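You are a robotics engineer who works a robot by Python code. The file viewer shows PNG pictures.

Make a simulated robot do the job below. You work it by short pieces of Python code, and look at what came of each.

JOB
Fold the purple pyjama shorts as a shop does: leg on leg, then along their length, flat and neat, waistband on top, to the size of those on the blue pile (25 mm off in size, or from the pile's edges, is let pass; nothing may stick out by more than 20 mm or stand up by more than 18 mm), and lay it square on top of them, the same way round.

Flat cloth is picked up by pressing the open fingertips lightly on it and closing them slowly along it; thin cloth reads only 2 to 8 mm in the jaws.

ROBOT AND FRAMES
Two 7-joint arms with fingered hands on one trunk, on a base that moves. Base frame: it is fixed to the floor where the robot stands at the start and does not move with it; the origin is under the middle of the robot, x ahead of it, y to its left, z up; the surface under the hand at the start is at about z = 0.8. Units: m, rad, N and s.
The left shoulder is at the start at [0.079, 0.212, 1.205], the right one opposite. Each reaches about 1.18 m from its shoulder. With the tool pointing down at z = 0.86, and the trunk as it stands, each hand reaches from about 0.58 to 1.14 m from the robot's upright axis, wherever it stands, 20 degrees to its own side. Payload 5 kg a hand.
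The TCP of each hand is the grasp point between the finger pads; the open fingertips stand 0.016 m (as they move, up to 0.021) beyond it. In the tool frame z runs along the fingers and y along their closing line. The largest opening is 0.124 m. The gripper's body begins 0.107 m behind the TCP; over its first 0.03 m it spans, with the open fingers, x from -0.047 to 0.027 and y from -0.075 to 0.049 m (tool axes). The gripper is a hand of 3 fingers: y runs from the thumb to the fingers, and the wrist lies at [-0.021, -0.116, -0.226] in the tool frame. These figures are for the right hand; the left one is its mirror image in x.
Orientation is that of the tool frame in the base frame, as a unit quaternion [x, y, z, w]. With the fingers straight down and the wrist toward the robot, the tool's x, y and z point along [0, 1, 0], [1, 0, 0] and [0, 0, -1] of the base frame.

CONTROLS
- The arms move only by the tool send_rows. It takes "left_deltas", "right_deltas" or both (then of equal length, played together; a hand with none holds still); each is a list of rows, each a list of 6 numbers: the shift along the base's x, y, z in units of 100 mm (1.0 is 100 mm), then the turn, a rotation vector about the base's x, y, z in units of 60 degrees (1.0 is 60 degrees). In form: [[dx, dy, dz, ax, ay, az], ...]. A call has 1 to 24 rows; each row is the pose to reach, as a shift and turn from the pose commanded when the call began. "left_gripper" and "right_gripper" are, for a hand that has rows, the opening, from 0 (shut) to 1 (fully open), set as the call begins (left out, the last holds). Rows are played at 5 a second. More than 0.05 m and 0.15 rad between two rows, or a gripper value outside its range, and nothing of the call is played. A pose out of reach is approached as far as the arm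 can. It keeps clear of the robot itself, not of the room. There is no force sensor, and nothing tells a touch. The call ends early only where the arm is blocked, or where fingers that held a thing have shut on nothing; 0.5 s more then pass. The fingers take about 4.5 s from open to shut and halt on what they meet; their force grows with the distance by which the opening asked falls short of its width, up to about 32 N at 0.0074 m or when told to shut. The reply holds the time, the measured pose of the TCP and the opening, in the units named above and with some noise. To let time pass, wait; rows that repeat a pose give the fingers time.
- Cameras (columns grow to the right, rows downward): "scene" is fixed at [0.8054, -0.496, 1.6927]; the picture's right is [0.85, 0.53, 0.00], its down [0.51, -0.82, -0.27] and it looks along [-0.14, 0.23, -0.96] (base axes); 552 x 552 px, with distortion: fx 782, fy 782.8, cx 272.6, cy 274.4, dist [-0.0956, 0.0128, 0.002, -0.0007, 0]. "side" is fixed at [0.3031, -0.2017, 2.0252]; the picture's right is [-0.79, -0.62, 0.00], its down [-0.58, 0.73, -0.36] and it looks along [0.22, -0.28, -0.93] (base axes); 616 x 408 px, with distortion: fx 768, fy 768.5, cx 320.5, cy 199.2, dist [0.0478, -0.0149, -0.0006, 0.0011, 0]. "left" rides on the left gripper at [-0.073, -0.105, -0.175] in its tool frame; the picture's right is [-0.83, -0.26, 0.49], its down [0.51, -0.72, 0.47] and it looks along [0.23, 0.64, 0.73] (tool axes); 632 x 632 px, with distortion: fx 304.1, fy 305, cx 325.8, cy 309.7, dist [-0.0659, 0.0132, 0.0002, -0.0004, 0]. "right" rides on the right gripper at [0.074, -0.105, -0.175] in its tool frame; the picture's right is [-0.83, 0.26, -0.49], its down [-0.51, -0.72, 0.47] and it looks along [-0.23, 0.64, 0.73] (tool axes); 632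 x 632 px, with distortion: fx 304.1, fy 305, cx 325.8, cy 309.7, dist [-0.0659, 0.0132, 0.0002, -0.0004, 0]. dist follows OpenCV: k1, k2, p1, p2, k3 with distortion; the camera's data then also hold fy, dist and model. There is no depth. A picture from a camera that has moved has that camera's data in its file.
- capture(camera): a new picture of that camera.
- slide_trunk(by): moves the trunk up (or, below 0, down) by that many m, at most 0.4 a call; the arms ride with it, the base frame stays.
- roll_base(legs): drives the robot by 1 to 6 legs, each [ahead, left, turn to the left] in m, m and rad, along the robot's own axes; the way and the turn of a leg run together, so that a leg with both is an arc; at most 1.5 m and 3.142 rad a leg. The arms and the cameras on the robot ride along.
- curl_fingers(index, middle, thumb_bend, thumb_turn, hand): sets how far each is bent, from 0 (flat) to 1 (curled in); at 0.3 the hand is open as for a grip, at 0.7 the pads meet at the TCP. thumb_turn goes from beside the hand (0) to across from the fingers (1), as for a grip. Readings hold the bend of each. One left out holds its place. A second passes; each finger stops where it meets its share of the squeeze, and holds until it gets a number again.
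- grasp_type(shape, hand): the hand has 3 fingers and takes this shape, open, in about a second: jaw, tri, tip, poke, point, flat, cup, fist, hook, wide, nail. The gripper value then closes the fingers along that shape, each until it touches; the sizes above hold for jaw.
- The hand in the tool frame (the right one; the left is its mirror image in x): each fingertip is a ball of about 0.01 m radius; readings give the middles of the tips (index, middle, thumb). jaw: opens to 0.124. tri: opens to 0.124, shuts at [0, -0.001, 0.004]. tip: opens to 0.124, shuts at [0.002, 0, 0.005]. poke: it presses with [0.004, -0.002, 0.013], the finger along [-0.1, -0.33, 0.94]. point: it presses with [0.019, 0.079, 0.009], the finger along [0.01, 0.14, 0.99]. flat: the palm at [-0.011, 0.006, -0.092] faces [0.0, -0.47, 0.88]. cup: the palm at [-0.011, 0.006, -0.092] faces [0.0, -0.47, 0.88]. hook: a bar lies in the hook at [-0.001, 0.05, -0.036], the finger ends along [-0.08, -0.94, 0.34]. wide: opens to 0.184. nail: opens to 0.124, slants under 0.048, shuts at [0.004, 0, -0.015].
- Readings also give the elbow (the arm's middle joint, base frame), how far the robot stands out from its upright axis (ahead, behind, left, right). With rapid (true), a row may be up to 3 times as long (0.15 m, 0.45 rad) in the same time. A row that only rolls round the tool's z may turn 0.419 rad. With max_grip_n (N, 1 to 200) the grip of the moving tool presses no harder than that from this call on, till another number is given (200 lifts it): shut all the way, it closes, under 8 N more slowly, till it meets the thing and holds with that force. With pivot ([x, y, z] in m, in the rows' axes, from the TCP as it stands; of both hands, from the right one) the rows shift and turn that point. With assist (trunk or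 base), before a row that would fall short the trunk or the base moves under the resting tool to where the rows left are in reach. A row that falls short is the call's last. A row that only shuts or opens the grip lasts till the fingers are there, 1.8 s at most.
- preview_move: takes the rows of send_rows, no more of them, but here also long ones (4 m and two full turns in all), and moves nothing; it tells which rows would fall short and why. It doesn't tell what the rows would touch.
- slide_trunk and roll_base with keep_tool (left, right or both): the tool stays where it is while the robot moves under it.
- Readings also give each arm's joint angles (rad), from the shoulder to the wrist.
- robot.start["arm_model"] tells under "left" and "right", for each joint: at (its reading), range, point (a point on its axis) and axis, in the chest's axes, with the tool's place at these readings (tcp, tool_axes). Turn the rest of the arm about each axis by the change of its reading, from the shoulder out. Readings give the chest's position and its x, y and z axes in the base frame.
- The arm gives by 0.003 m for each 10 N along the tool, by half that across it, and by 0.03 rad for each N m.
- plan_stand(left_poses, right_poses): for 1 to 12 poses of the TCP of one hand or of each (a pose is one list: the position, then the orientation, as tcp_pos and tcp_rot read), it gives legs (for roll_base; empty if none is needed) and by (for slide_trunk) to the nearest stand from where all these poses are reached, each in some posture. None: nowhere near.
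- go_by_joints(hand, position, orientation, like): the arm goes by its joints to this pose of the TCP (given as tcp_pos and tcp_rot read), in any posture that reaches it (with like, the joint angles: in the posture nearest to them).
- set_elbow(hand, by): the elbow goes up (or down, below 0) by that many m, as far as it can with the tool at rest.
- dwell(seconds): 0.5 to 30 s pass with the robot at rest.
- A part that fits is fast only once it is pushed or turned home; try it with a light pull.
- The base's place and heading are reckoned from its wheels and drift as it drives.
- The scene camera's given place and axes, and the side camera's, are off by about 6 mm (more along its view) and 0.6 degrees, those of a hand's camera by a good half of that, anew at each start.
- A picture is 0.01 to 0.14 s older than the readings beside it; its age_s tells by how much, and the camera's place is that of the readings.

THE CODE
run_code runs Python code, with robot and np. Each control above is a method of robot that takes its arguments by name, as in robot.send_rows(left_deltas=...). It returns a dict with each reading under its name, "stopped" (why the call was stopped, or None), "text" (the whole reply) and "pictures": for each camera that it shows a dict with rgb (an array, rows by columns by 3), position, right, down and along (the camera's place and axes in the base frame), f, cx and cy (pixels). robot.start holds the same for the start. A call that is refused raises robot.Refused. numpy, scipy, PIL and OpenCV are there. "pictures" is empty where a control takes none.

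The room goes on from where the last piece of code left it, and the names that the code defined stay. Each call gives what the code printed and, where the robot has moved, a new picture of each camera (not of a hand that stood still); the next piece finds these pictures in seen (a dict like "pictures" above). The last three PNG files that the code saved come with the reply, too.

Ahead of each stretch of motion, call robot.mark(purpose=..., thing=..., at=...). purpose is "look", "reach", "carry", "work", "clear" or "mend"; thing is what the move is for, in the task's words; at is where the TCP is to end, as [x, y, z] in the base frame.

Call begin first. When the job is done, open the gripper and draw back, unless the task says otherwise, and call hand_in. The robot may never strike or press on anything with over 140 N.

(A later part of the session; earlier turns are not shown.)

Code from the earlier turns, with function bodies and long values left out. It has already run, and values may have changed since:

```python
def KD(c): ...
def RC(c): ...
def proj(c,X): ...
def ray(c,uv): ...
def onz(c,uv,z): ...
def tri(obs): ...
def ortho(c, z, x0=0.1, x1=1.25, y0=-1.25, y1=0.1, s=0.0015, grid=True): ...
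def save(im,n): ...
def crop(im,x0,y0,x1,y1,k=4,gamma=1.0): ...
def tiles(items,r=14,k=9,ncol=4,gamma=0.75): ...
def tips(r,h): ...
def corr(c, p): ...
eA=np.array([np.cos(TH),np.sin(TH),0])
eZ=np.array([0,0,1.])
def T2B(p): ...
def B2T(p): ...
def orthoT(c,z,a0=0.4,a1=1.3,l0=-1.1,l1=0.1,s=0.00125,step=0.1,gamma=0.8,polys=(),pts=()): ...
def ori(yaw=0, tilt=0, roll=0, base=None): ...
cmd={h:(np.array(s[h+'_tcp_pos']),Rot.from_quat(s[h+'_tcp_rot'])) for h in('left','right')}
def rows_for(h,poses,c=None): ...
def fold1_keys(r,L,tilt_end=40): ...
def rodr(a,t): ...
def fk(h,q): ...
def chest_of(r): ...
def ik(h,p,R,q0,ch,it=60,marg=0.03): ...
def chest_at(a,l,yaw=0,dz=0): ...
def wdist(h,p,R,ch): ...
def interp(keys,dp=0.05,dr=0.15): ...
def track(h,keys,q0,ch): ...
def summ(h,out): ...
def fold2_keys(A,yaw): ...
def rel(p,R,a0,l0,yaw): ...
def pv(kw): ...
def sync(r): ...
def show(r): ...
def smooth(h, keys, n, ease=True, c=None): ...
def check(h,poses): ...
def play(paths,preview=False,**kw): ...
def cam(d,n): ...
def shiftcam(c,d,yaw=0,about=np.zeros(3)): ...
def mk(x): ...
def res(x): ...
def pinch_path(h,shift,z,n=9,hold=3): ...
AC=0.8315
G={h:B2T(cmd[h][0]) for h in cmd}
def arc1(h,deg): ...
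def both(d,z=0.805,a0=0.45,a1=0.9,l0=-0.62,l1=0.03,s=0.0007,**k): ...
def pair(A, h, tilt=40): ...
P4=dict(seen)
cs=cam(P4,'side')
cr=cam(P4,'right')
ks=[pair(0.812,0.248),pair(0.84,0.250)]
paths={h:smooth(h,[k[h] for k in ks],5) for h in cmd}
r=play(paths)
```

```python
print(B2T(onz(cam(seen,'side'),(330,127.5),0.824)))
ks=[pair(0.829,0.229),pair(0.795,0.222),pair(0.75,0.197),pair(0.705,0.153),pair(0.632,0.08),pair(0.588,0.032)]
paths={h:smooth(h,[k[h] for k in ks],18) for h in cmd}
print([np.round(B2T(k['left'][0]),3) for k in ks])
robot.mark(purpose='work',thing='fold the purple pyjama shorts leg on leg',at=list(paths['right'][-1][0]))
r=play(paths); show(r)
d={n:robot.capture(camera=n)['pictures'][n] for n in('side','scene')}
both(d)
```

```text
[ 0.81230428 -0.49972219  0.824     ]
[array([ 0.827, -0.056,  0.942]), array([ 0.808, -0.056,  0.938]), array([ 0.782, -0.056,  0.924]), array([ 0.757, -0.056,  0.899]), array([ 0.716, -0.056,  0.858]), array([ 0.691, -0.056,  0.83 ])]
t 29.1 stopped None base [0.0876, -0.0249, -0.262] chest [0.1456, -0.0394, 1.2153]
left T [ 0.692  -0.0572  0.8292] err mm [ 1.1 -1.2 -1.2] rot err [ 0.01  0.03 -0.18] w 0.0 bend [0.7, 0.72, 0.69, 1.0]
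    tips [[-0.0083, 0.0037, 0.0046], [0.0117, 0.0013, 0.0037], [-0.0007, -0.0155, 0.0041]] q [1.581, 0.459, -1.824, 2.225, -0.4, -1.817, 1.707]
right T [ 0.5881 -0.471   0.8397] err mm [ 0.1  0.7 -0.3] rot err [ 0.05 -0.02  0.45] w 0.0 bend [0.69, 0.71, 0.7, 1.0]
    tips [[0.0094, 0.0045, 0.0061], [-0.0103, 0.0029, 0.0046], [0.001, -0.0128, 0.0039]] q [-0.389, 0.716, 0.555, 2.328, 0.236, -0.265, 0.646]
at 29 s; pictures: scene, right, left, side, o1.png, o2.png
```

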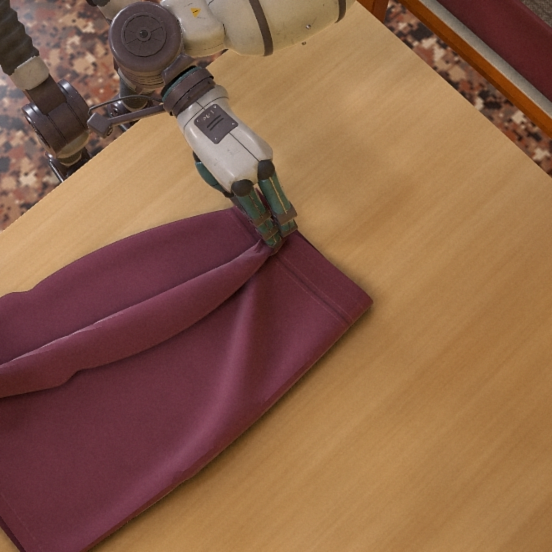

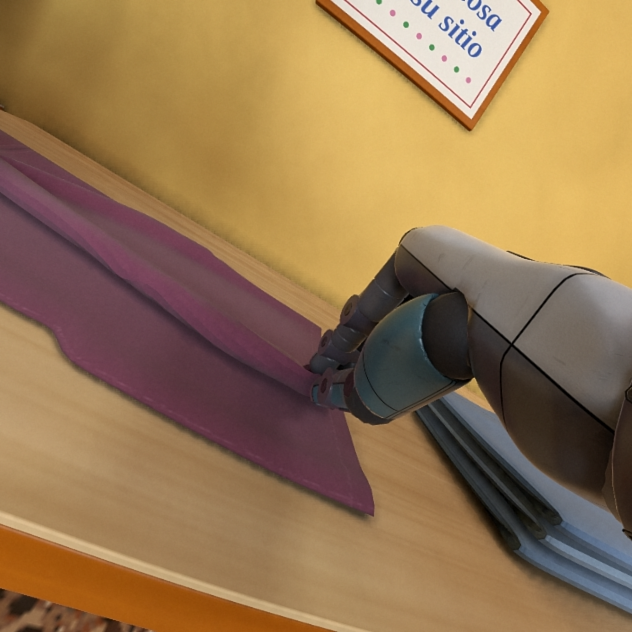

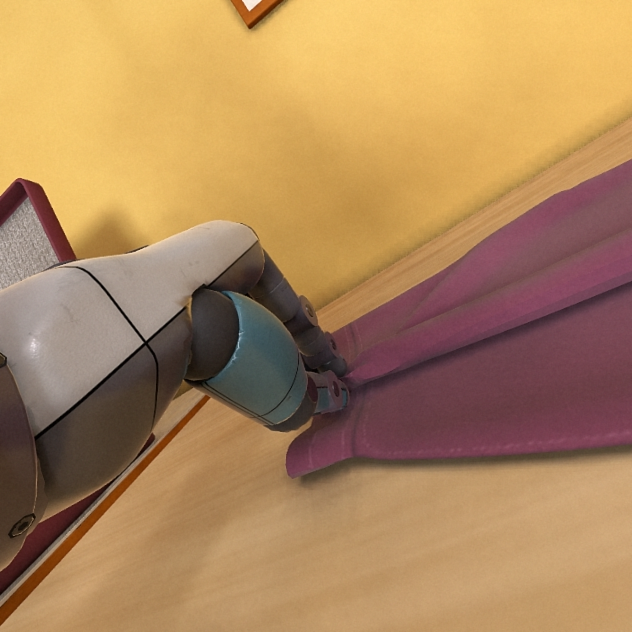

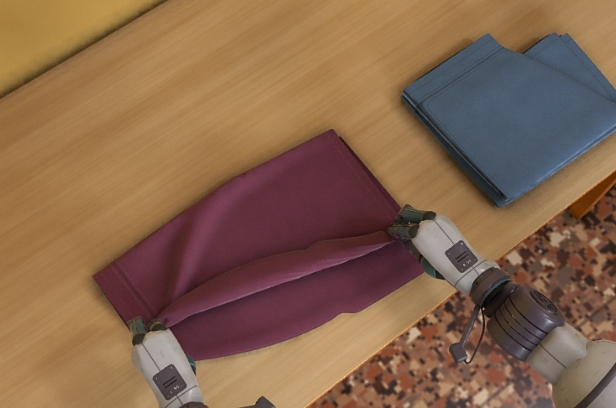

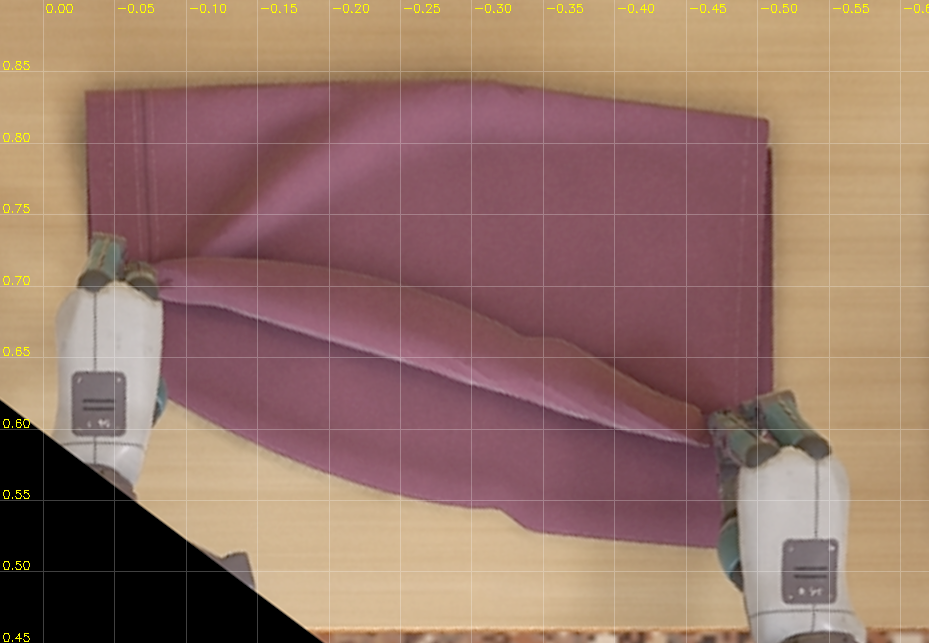

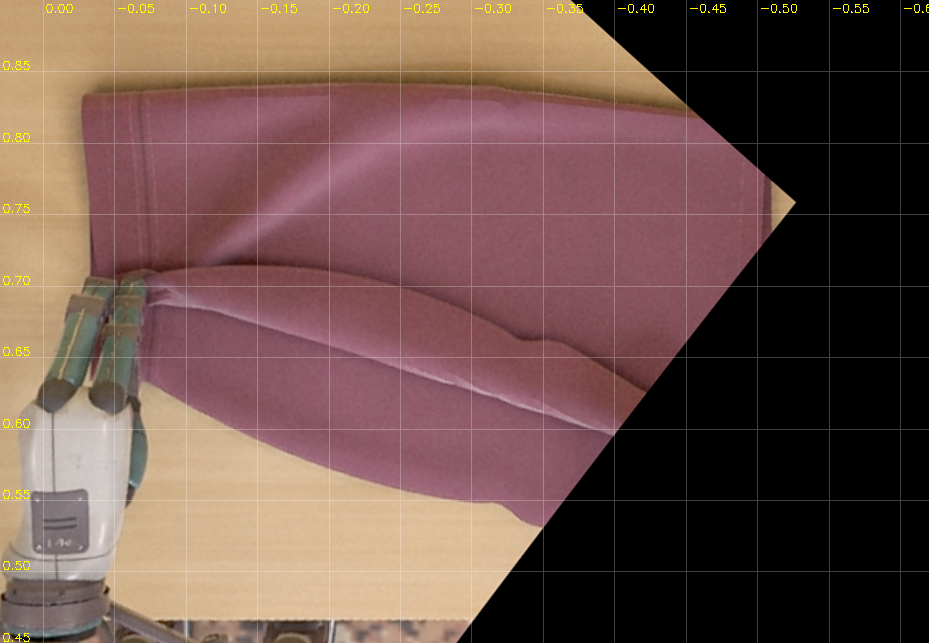

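```python
paths={'right':smooth('right',[(T2B([0.566,-0.476,0.832]),ori(0,40))],6),'left':smooth('left',[(T2B([0.672,-0.055,0.831]),ori(0,40))],6)}
robot.mark(purpose='work',thing='fold the purple pyjama shorts leg on leg',at=list(paths['right'][-1][0]))
r=play(paths); show(r)
def snap(ns=('side','scene')): return {n:robot.capture(camera=n)['pictures'][n] for n in ns}
both(snap())
```

```text
t 30.7 stopped None base [0.0876, -0.0249, -0.262] chest [0.1456, -0.0395, 1.2144]
left T [ 0.6728 -0.0559  0.8292] err mm [ 0.8 -0.9 -1.8] rot err [ 0.01  0.03 -0.18] w 0.0 bend [0.7, 0.72, 0.69, 1.0]
    tips [[-0.0083, 0.0037, 0.0046], [0.0117, 0.0013, 0.0037], [-0.0007, -0.0155, 0.0041]] q [1.573, 0.454, -1.841, 2.258, -0.417, -1.861, 1.703]
right T [ 0.5663 -0.4752  0.8319] err mm [ 0.3  0.8 -0.1] rot err [0.06 0.06 0.62] w 0.0 bend [0.69, 0.71, 0.7, 1.0]
    tips [[0.0085, 0.005, 0.0061], [-0.0103, 0.0029, 0.0046], [0.001, -0.013, 0.0048]] q [-0.45, 0.688, 0.583, 2.332, 0.237, -0.213, 0.635]
at 31 s; pictures: scene, right, left, side, o1.png, o2.png
```

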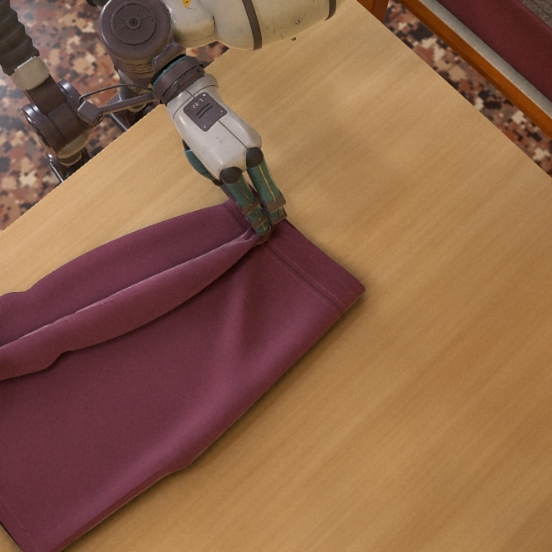

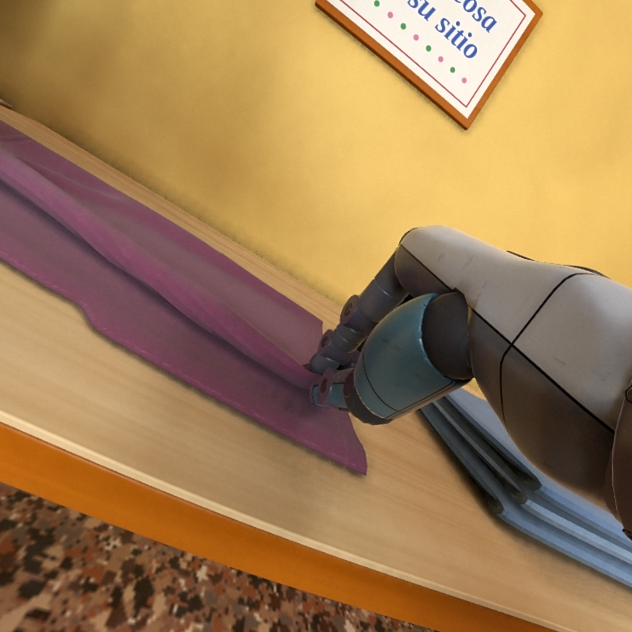

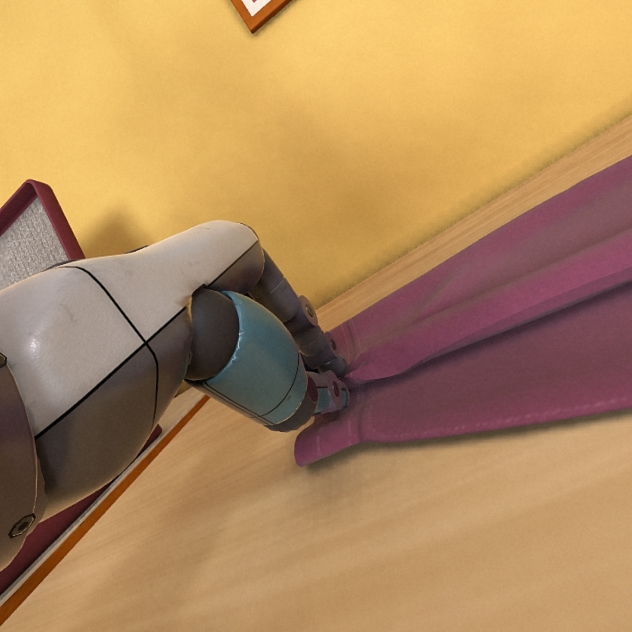

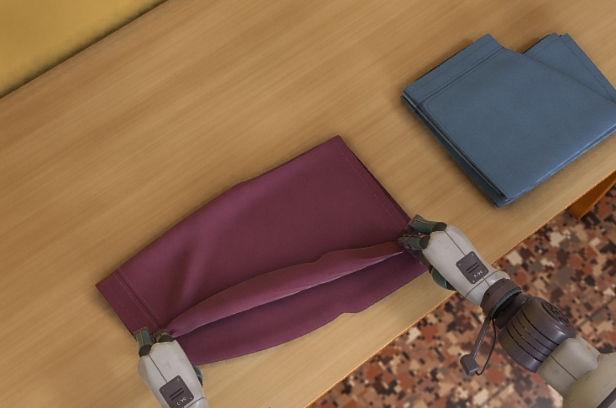

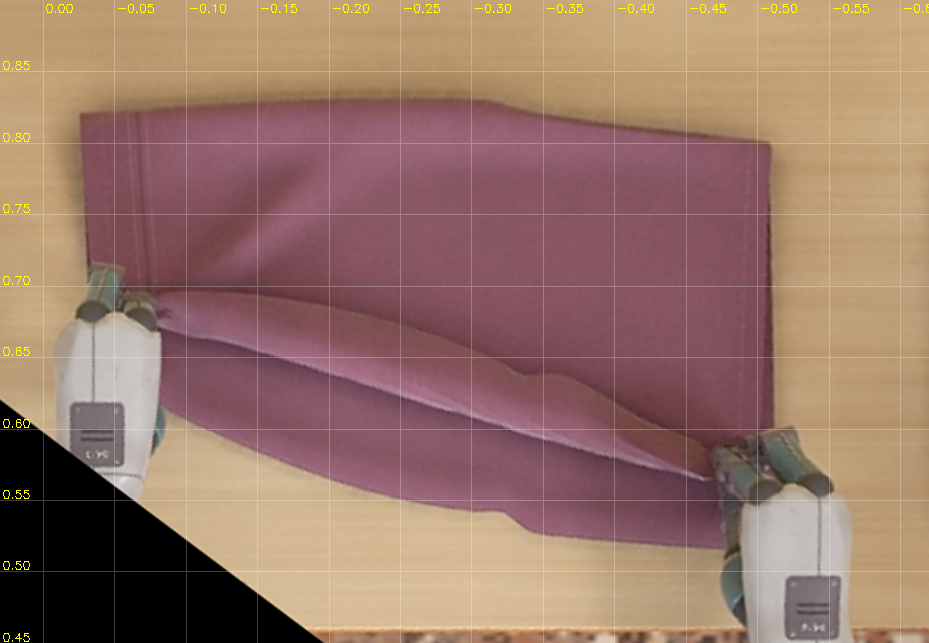

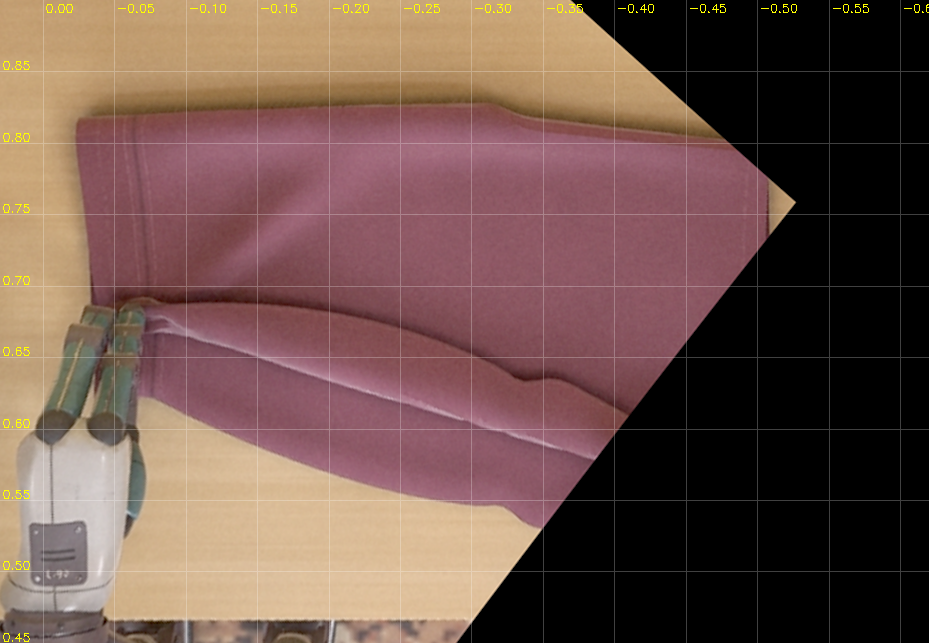

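```python
paths={}
for h in cmd:
    p,R=cmd[h]; y=R.apply([0,1,0])
    paths[h]=[(p+y*0.022*min(1,i/8)+eZ*0.004*min(1,i/2)-eA*0.004*i/9,R) for i in range(1,10)]
robot.mark(purpose='clear',thing='upper leg of the purple pyjama shorts',at=list(paths['right'][-1][0]))
r=play(paths,left_gripper=0.36,right_gripper=0.36); show(r)
```

```text
t 32.6 stopped None base [0.0876, -0.0249, -0.262] chest [0.1456, -0.0395, 1.2147]
left T [ 0.6856 -0.0557  0.8469] err mm [ 0.7 -0.7 -2.2] rot err [ 0.01  0.03 -0.18] w 0.0437 bend [0.55, 0.56, 0.57, 1.0]
    tips [[-0.0084, 0.0321, 0.0053], [0.0157, 0.0322, 0.0046], [-0.0003, -0.0335, 0.004]] q [1.6, 0.461, -1.813, 2.264, -0.379, -1.847, 1.689]
right T [ 0.5792 -0.4757  0.8498] err mm [ 0.3  0.3 -0.3] rot err [0.08 0.09 0.56] w 0.0422 bend [0.55, 0.55, 0.56, 1.0]
    tips [[0.0089, 0.0315, 0.005], [-0.0164, 0.0322, 0.0053], [-0.0001, -0.0328, 0.0048]] q [-0.433, 0.721, 0.6, 2.346, 0.258, -0.258, 0.651]
at 33 s; pictures: scene, right, left, side
```

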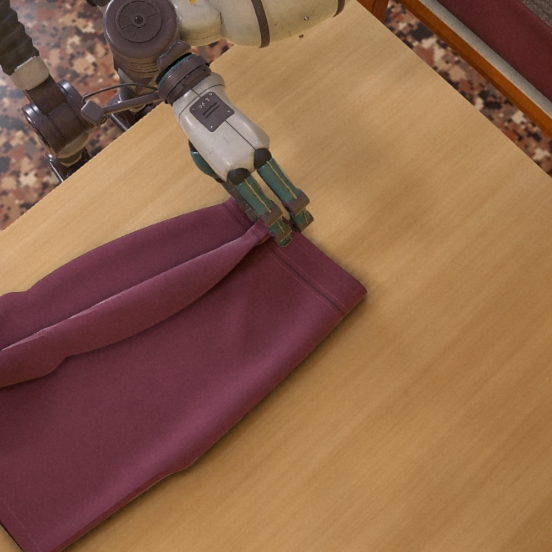

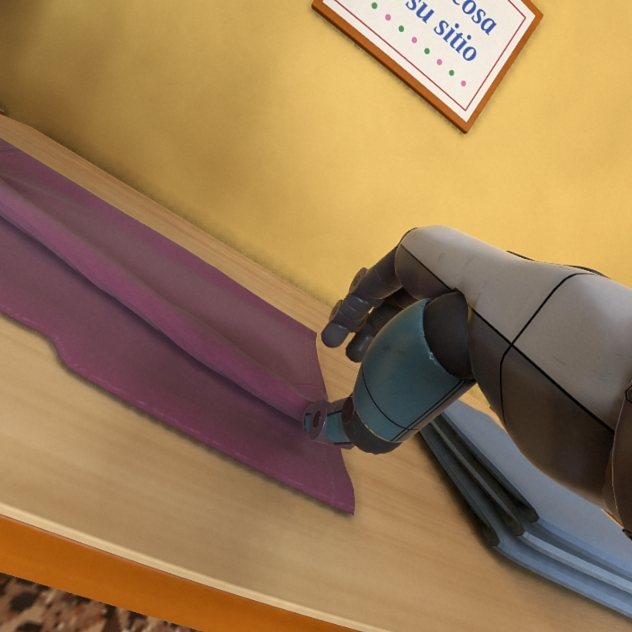

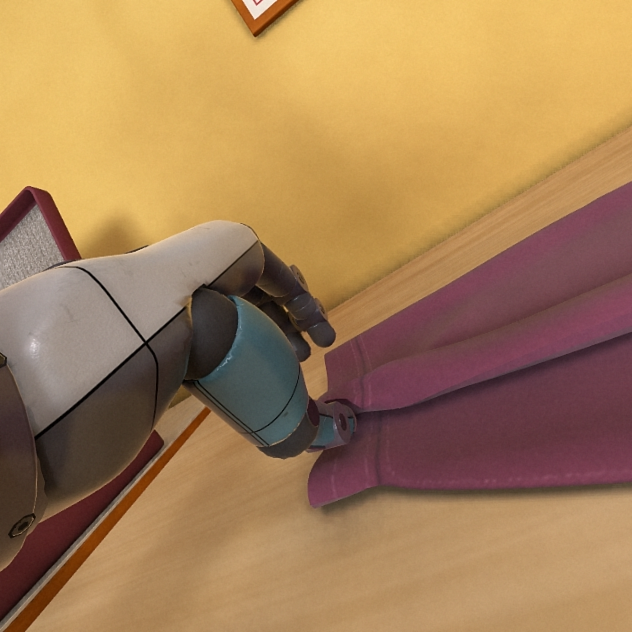

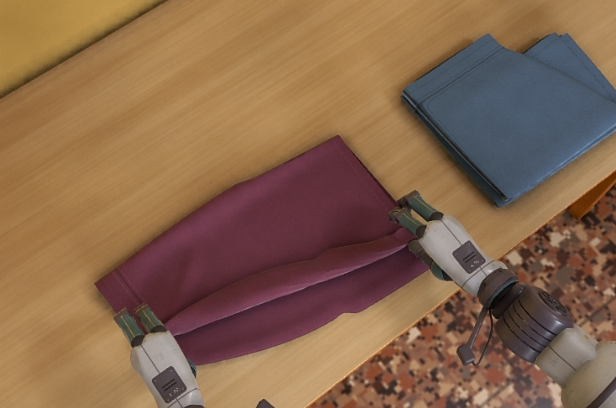

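```python
P5=dict(seen)
save(np.vstack([np.hstack([crop(seen['right']['rgb'],220,310,380,470,3,0.6),crop(seen['left']['rgb'],280,310,440,470,3,0.6)]),
 np.hstack([crop(seen['side']['rgb'],360,185,440,265,6,0.6),crop(seen['scene']['rgb'],220,180,316,276,5,0.6)])]),'c1.png')
both(seen)
```

```text
at 33 s; pictures: c1.png, o1.png, o2.png
```

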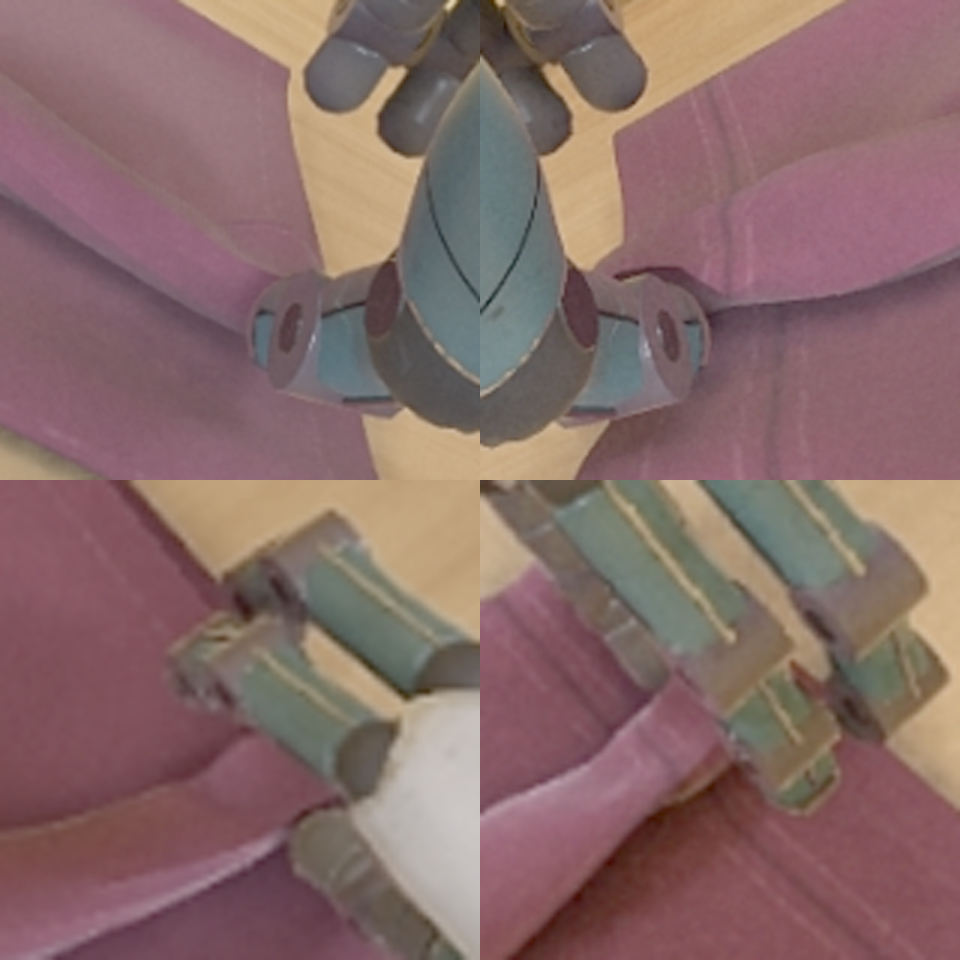

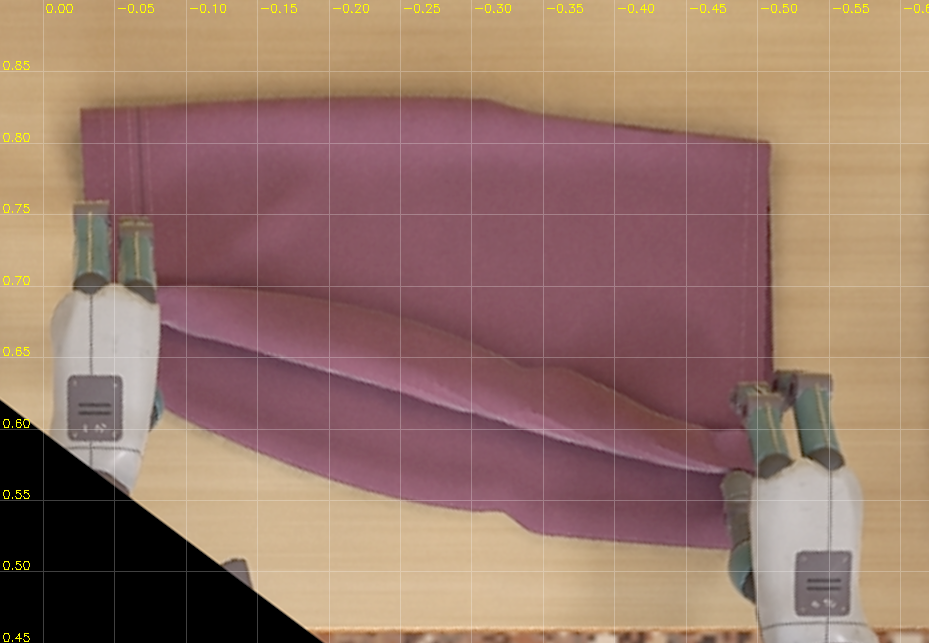

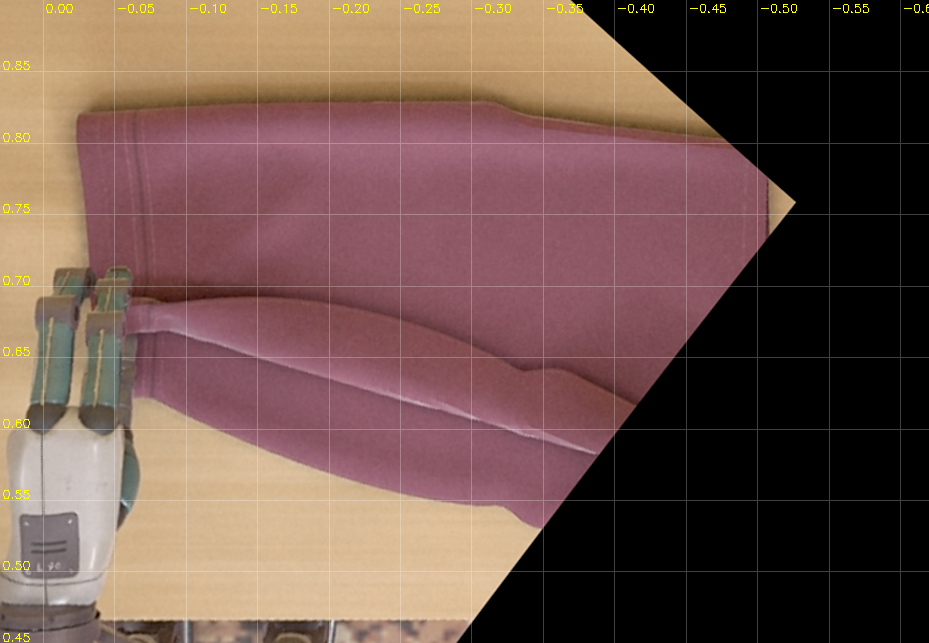

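```python
for nm,o in [('inner corner',[('side',(338.8,135)),('right',(316,333))]),('waist fold',[('side',(95,284.5)),('scene',(366.5,290)),('left',(325.5,354))]),('low hem corner',[('right',(354,515))]),]:
    if len(o)>1:
        X,e=tri([(cam(P5,c),uv) for c,uv in o]); print(nm,np.round(B2T(X),4),e)
    else: print(nm,[np.round(B2T(onz(cam(P5,o[0][0]),o[0][1],z)),4) for z in (0.798,0.802)])
def tip_pose(A,L,z,R,w):
    # TCP pose that puts the middle of index/middle tips at (A,L,z)
    return T2B([A,L,z])-R.apply([0,w/2+0.0102,0.005]),R
W=0.087
def rake(h,A0,A1,L,z=0.819,tilt=-22,yaw=0):
    R=ori(yaw,tilt); return [tip_pose(A0,L,z+0.035,R,W),tip_pose(A0,L,z,R,W),tip_pose(A1,L,z,R,W),tip_pose(A1-0.01,L,z+0.05,R,W)]
K={'left':rake('left',0.715,0.585,-0.15),'right':rake('right',0.652,0.525,-0.39)}
print(pv({h+'_deltas':rows_for(h,[(cmd[h][0]+[0,0,0.04],cmd[h][1])]+K[h]) for h in K}))
```

```text
inner corner [ 0.7941 -0.5024  0.8178] [array([-1.4,  0.8]), array([1.8, 0.7])]
waist fold [ 0.8175 -0.0258  0.8185] [array([-1.5, -0.5]), array([-0.4, -2.4]), array([ 2.9, -0.3])]
low hem corner [array([ 0.5238, -0.5161,  0.798 ]), array([ 0.5191, -0.5123,  0.802 ])]
right hand would fall short: row 5 (row 5: joint 4 at its end (1 is at the shoulder); short by 0.023 m and 0.0 rad; the last pose is in reach with the trunk moved by 0.05 m; with assist the robot looks for a place from which the rows are in reach)
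at 33 s; pictures: scene, side
```

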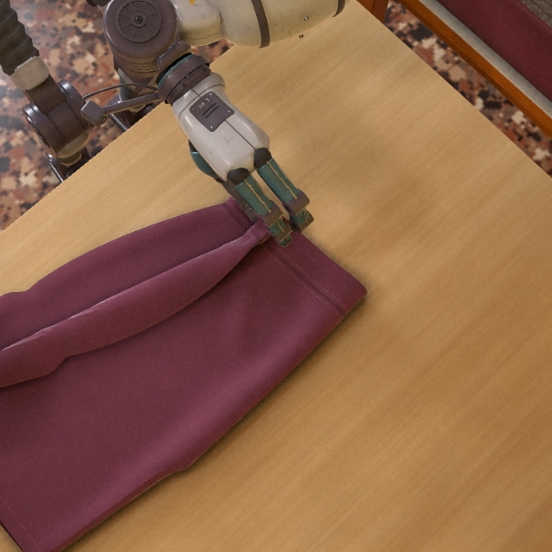

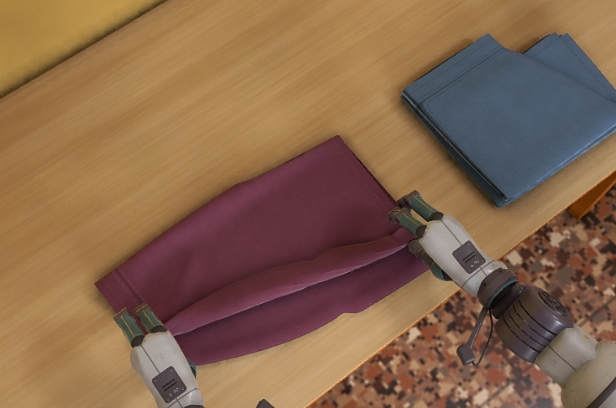

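```python
paths={}
for h in cmd:
    p,R=cmd[h]
    paths[h]=smooth(h,[(p+eZ*0.03-eA*0.012,ori(0,30)),K[h][0]],14)
play(paths,True)
robot.mark(purpose='mend',thing='rolled side seam of the purple pyjama shorts',at=list(paths['right'][-1][0]))
r=play(paths,left_gripper=0.7,right_gripper=0.7); show(r)
print(B2T(tips(r,'left')),B2T(tips(r,'right')))
both(snap())
```

```text
{'left': array([0.015, 0.092]), 'right': array([0.015, 0.092])} every row is in reach
t 36.6 stopped None base [0.0876, -0.0249, -0.262] chest [0.1456, -0.0393, 1.2148]
left T [ 0.6686 -0.1502  0.8769] err mm [ 1.5 -0.2 -1.9] rot err [ 0.    0.14 -0.35] w 0.0874 bend [0.42, 0.42, 0.42, 0.99]
    tips [[-0.0088, 0.053, 0.0047], [0.0166, 0.0526, 0.0059], [0.0003, -0.0538, 0.0041]] q [1.747, 0.267, -1.379, 1.904, 1.023, -1.758, 1.517]
right T [ 0.6044 -0.3908  0.8784] err mm [ 0.3 -0.8 -0.4] rot err [-0.12 -0.31  0.02] w 0.0882 bend [0.42, 0.42, 0.42, 0.99]
    tips [[0.0098, 0.0535, 0.0048], [-0.0165, 0.053, 0.0043], [-0.0004, -0.0542, 0.0036]] q [-0.773, 1.646, 1.093, 2.248, 1.267, -1.215, 0.812]
[[ 0.71589509 -0.15928084  0.85257297]
 [ 0.71522904 -0.13387622  0.85161305]
 [ 0.61725326 -0.14957359  0.89337702]] [[ 0.65236721 -0.38098949  0.85414674]
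 [ 0.65209588 -0.40728821  0.85484928]
 [ 0.55273995 -0.39113884  0.89508778]]
at 37 s; pictures: scene, right, left, side, o1.png, o2.png
```

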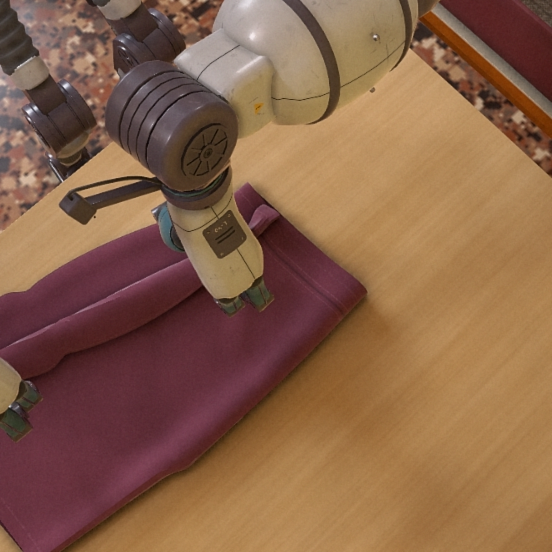

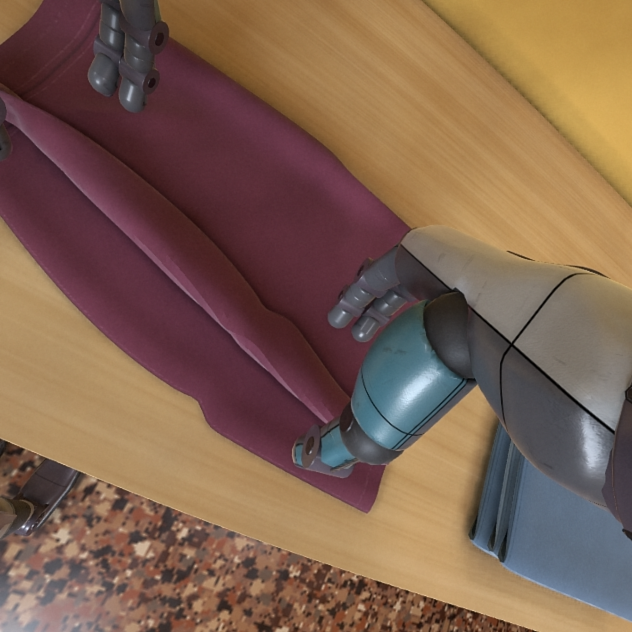

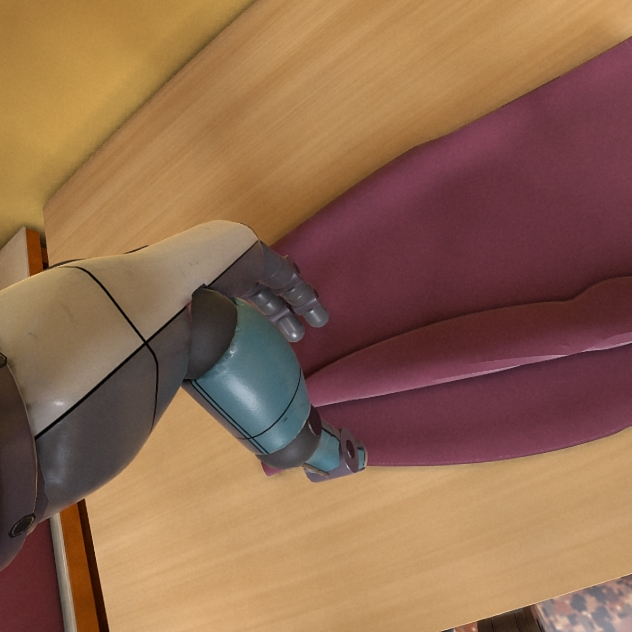

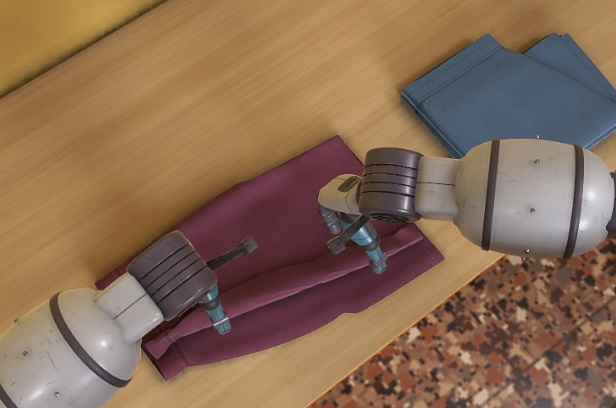

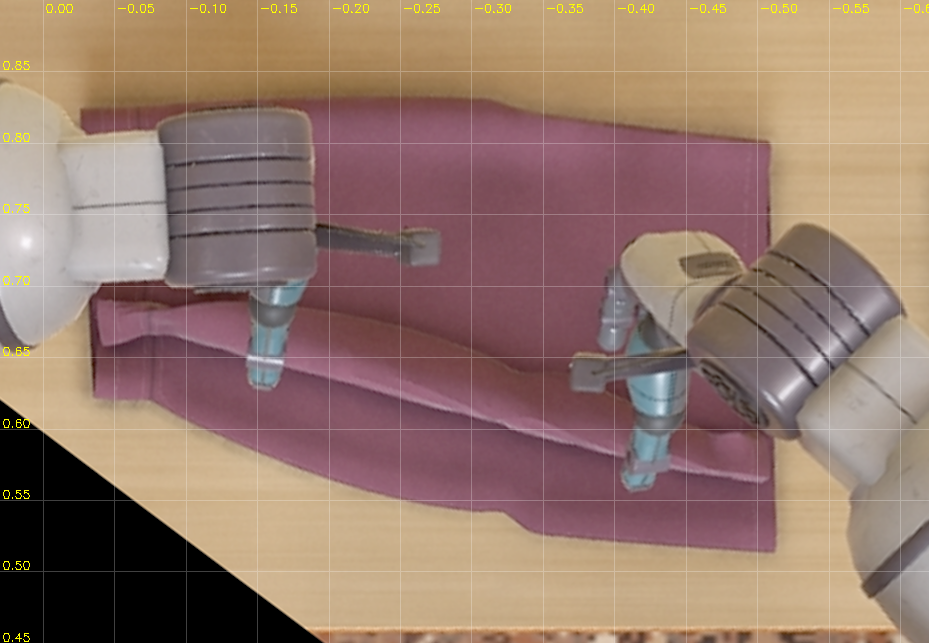

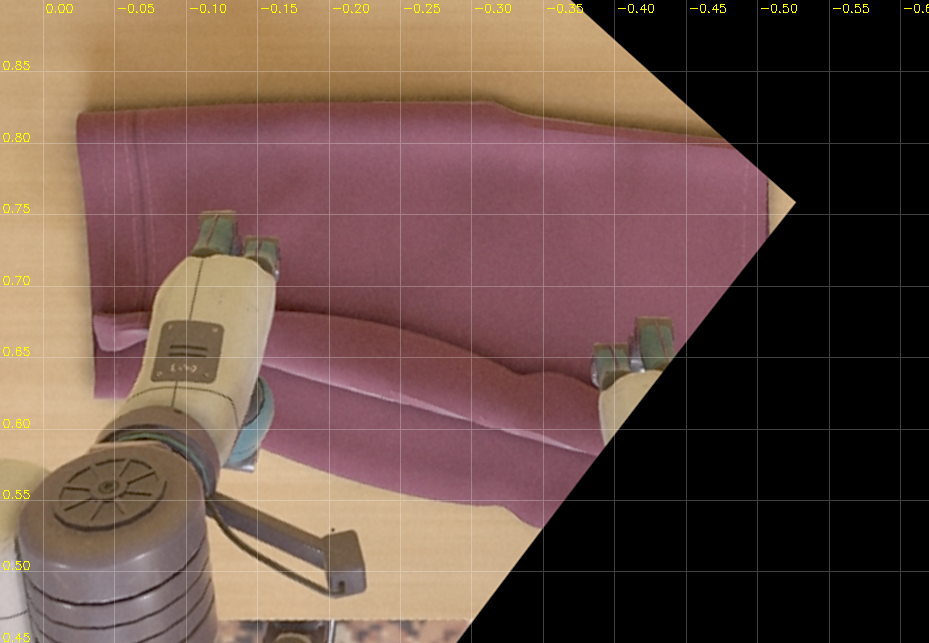

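```python
R=ori(0,-22)
K={'left':[tip_pose(0.706,-0.15,0.8235,R,W),tip_pose(0.695,-0.15,0.8215,R,W),tip_pose(0.63,-0.145,0.8215,R,W)],
   'right':[tip_pose(0.646,-0.39,0.822,R,W),tip_pose(0.635,-0.39,0.820,R,W),tip_pose(0.57,-0.395,0.820,R,W)]}
paths={h:smooth(h,K[h],13) for h in K}
robot.mark(purpose='mend',thing='rolled side seam of the purple pyjama shorts',at=list(paths['right'][-1][0]))
r=play(paths); show(r)
both(snap())
```

```text
t 39.6 stopped None base [0.0876, -0.0249, -0.262] chest [0.1456, -0.0394, 1.2148]
left T [ 0.5833 -0.1454  0.8453] err mm [ 1.3 -0.4 -1. ] rot err [ 0.03  0.14 -0.2 ] w 0.0874 bend [0.42, 0.42, 0.42, 0.99]
    tips [[-0.0088, 0.053, 0.0047], [0.0166, 0.0526, 0.0059], [0.0003, -0.0538, 0.0041]] q [1.735, 0.283, -1.491, 2.08, 1.0, -1.758, 1.709]
right T [ 0.5224 -0.3953  0.8445] err mm [ 0.3 -0.3 -0.3] rot err [ 0.35 -0.07 -0.  ] w 0.0885 bend [0.42, 0.42, 0.42, 0.99]
    tips [[0.0098, 0.0535, 0.0048], [-0.0165, 0.053, 0.0043], [-0.0004, -0.0542, 0.0036]] q [-0.794, 1.473, 1.023, 2.395, 1.148, -1.201, 0.81]
at 40 s; pictures: scene, right, left, side, o1.png, o2.png
```

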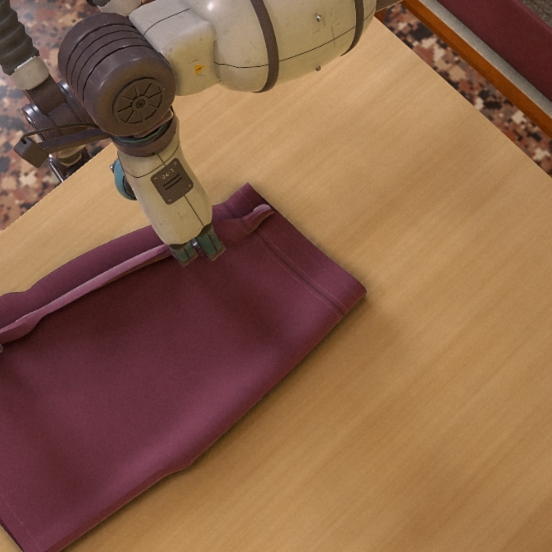

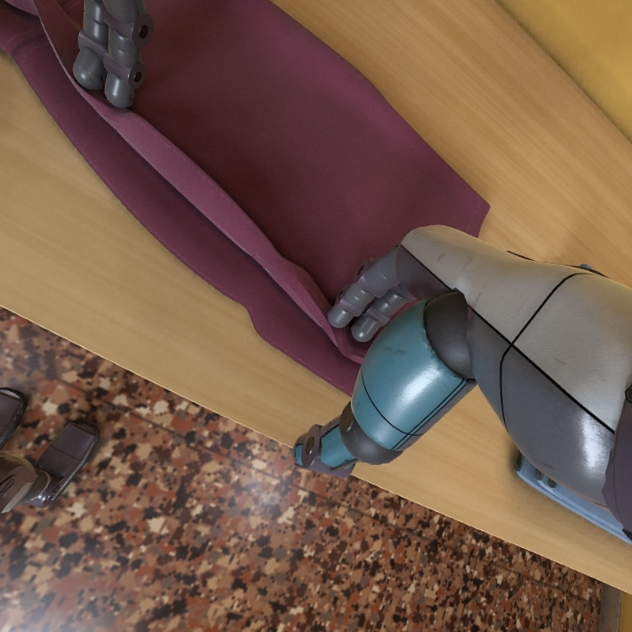

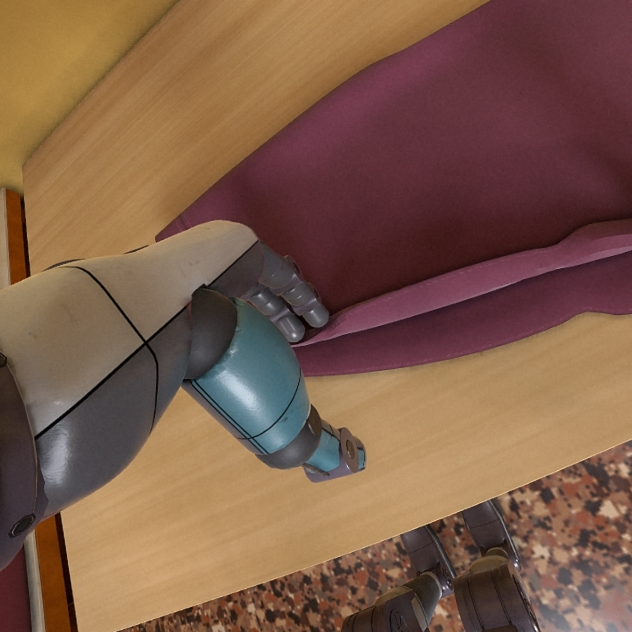

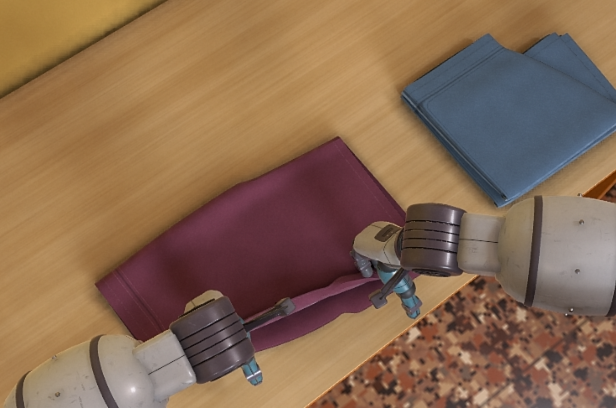

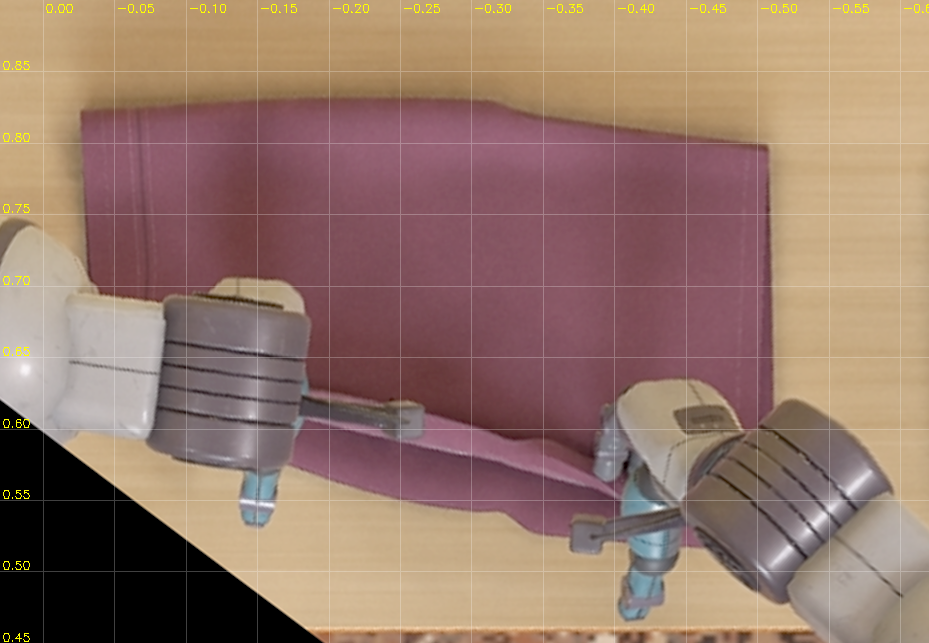

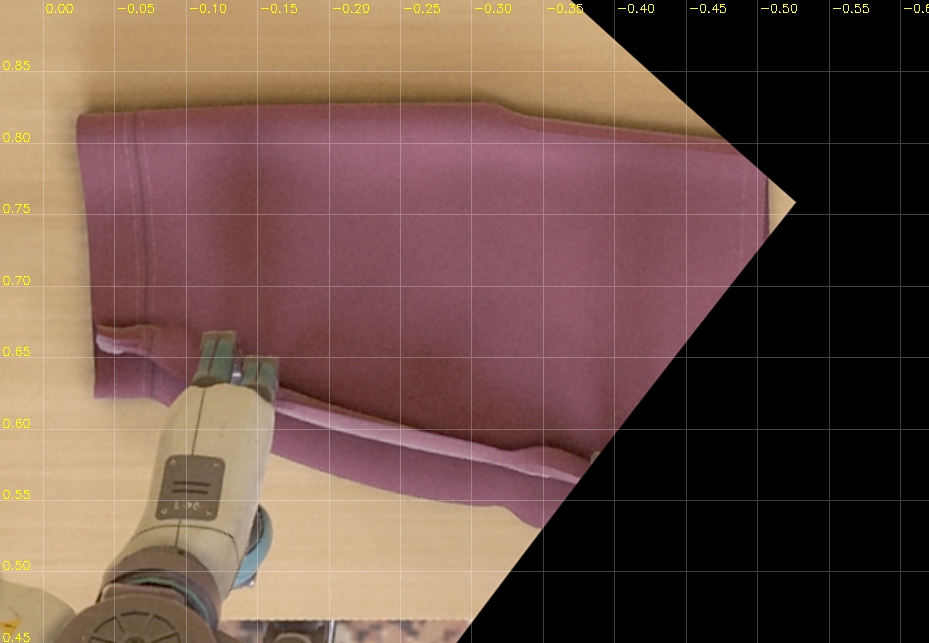

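```python
K={'left':[tip_pose(0.592,-0.147,0.8225,R,W)],'right':[tip_pose(0.534,-0.40,0.821,R,W)]}
paths={h:smooth(h,K[h],6) for h in K}
robot.mark(purpose='mend',thing='rolled side seam of the purple pyjama shorts',at=list(paths['right'][-1][0]))
r=play(paths); show(r)
both(snap())
```

```text
t 41.5 stopped None base [0.0876, -0.0249, -0.262] chest [0.1458, -0.0394, 1.2147]
left T [ 0.5453 -0.1472  0.8463] err mm [ 1.2 -0.2 -1. ] rot err [ 0.    0.14 -0.35] w 0.0878 bend [0.42, 0.42, 0.42, 0.99]
    tips [[-0.0088, 0.053, 0.0047], [0.0166, 0.0526, 0.0059], [0.0003, -0.0538, 0.0041]] q [1.775, 0.267, -1.552, 2.15, 1.028, -1.751, 1.817]
right T [ 0.4865 -0.3997  0.845 ] err mm [ 0.4  0.3 -0.8] rot err [ 0.26 -0.    0.02] w 0.0889 bend [0.42, 0.42, 0.41, 0.99]
    tips [[0.0079, 0.0527, 0.005], [-0.0165, 0.053, 0.0043], [-0.0004, -0.0542, 0.0036]] q [-0.798, 1.375, 1.025, 2.457, 1.127, -1.229, 0.773]
at 41 s; pictures: scene, right, left, side, o1.png, o2.png
```

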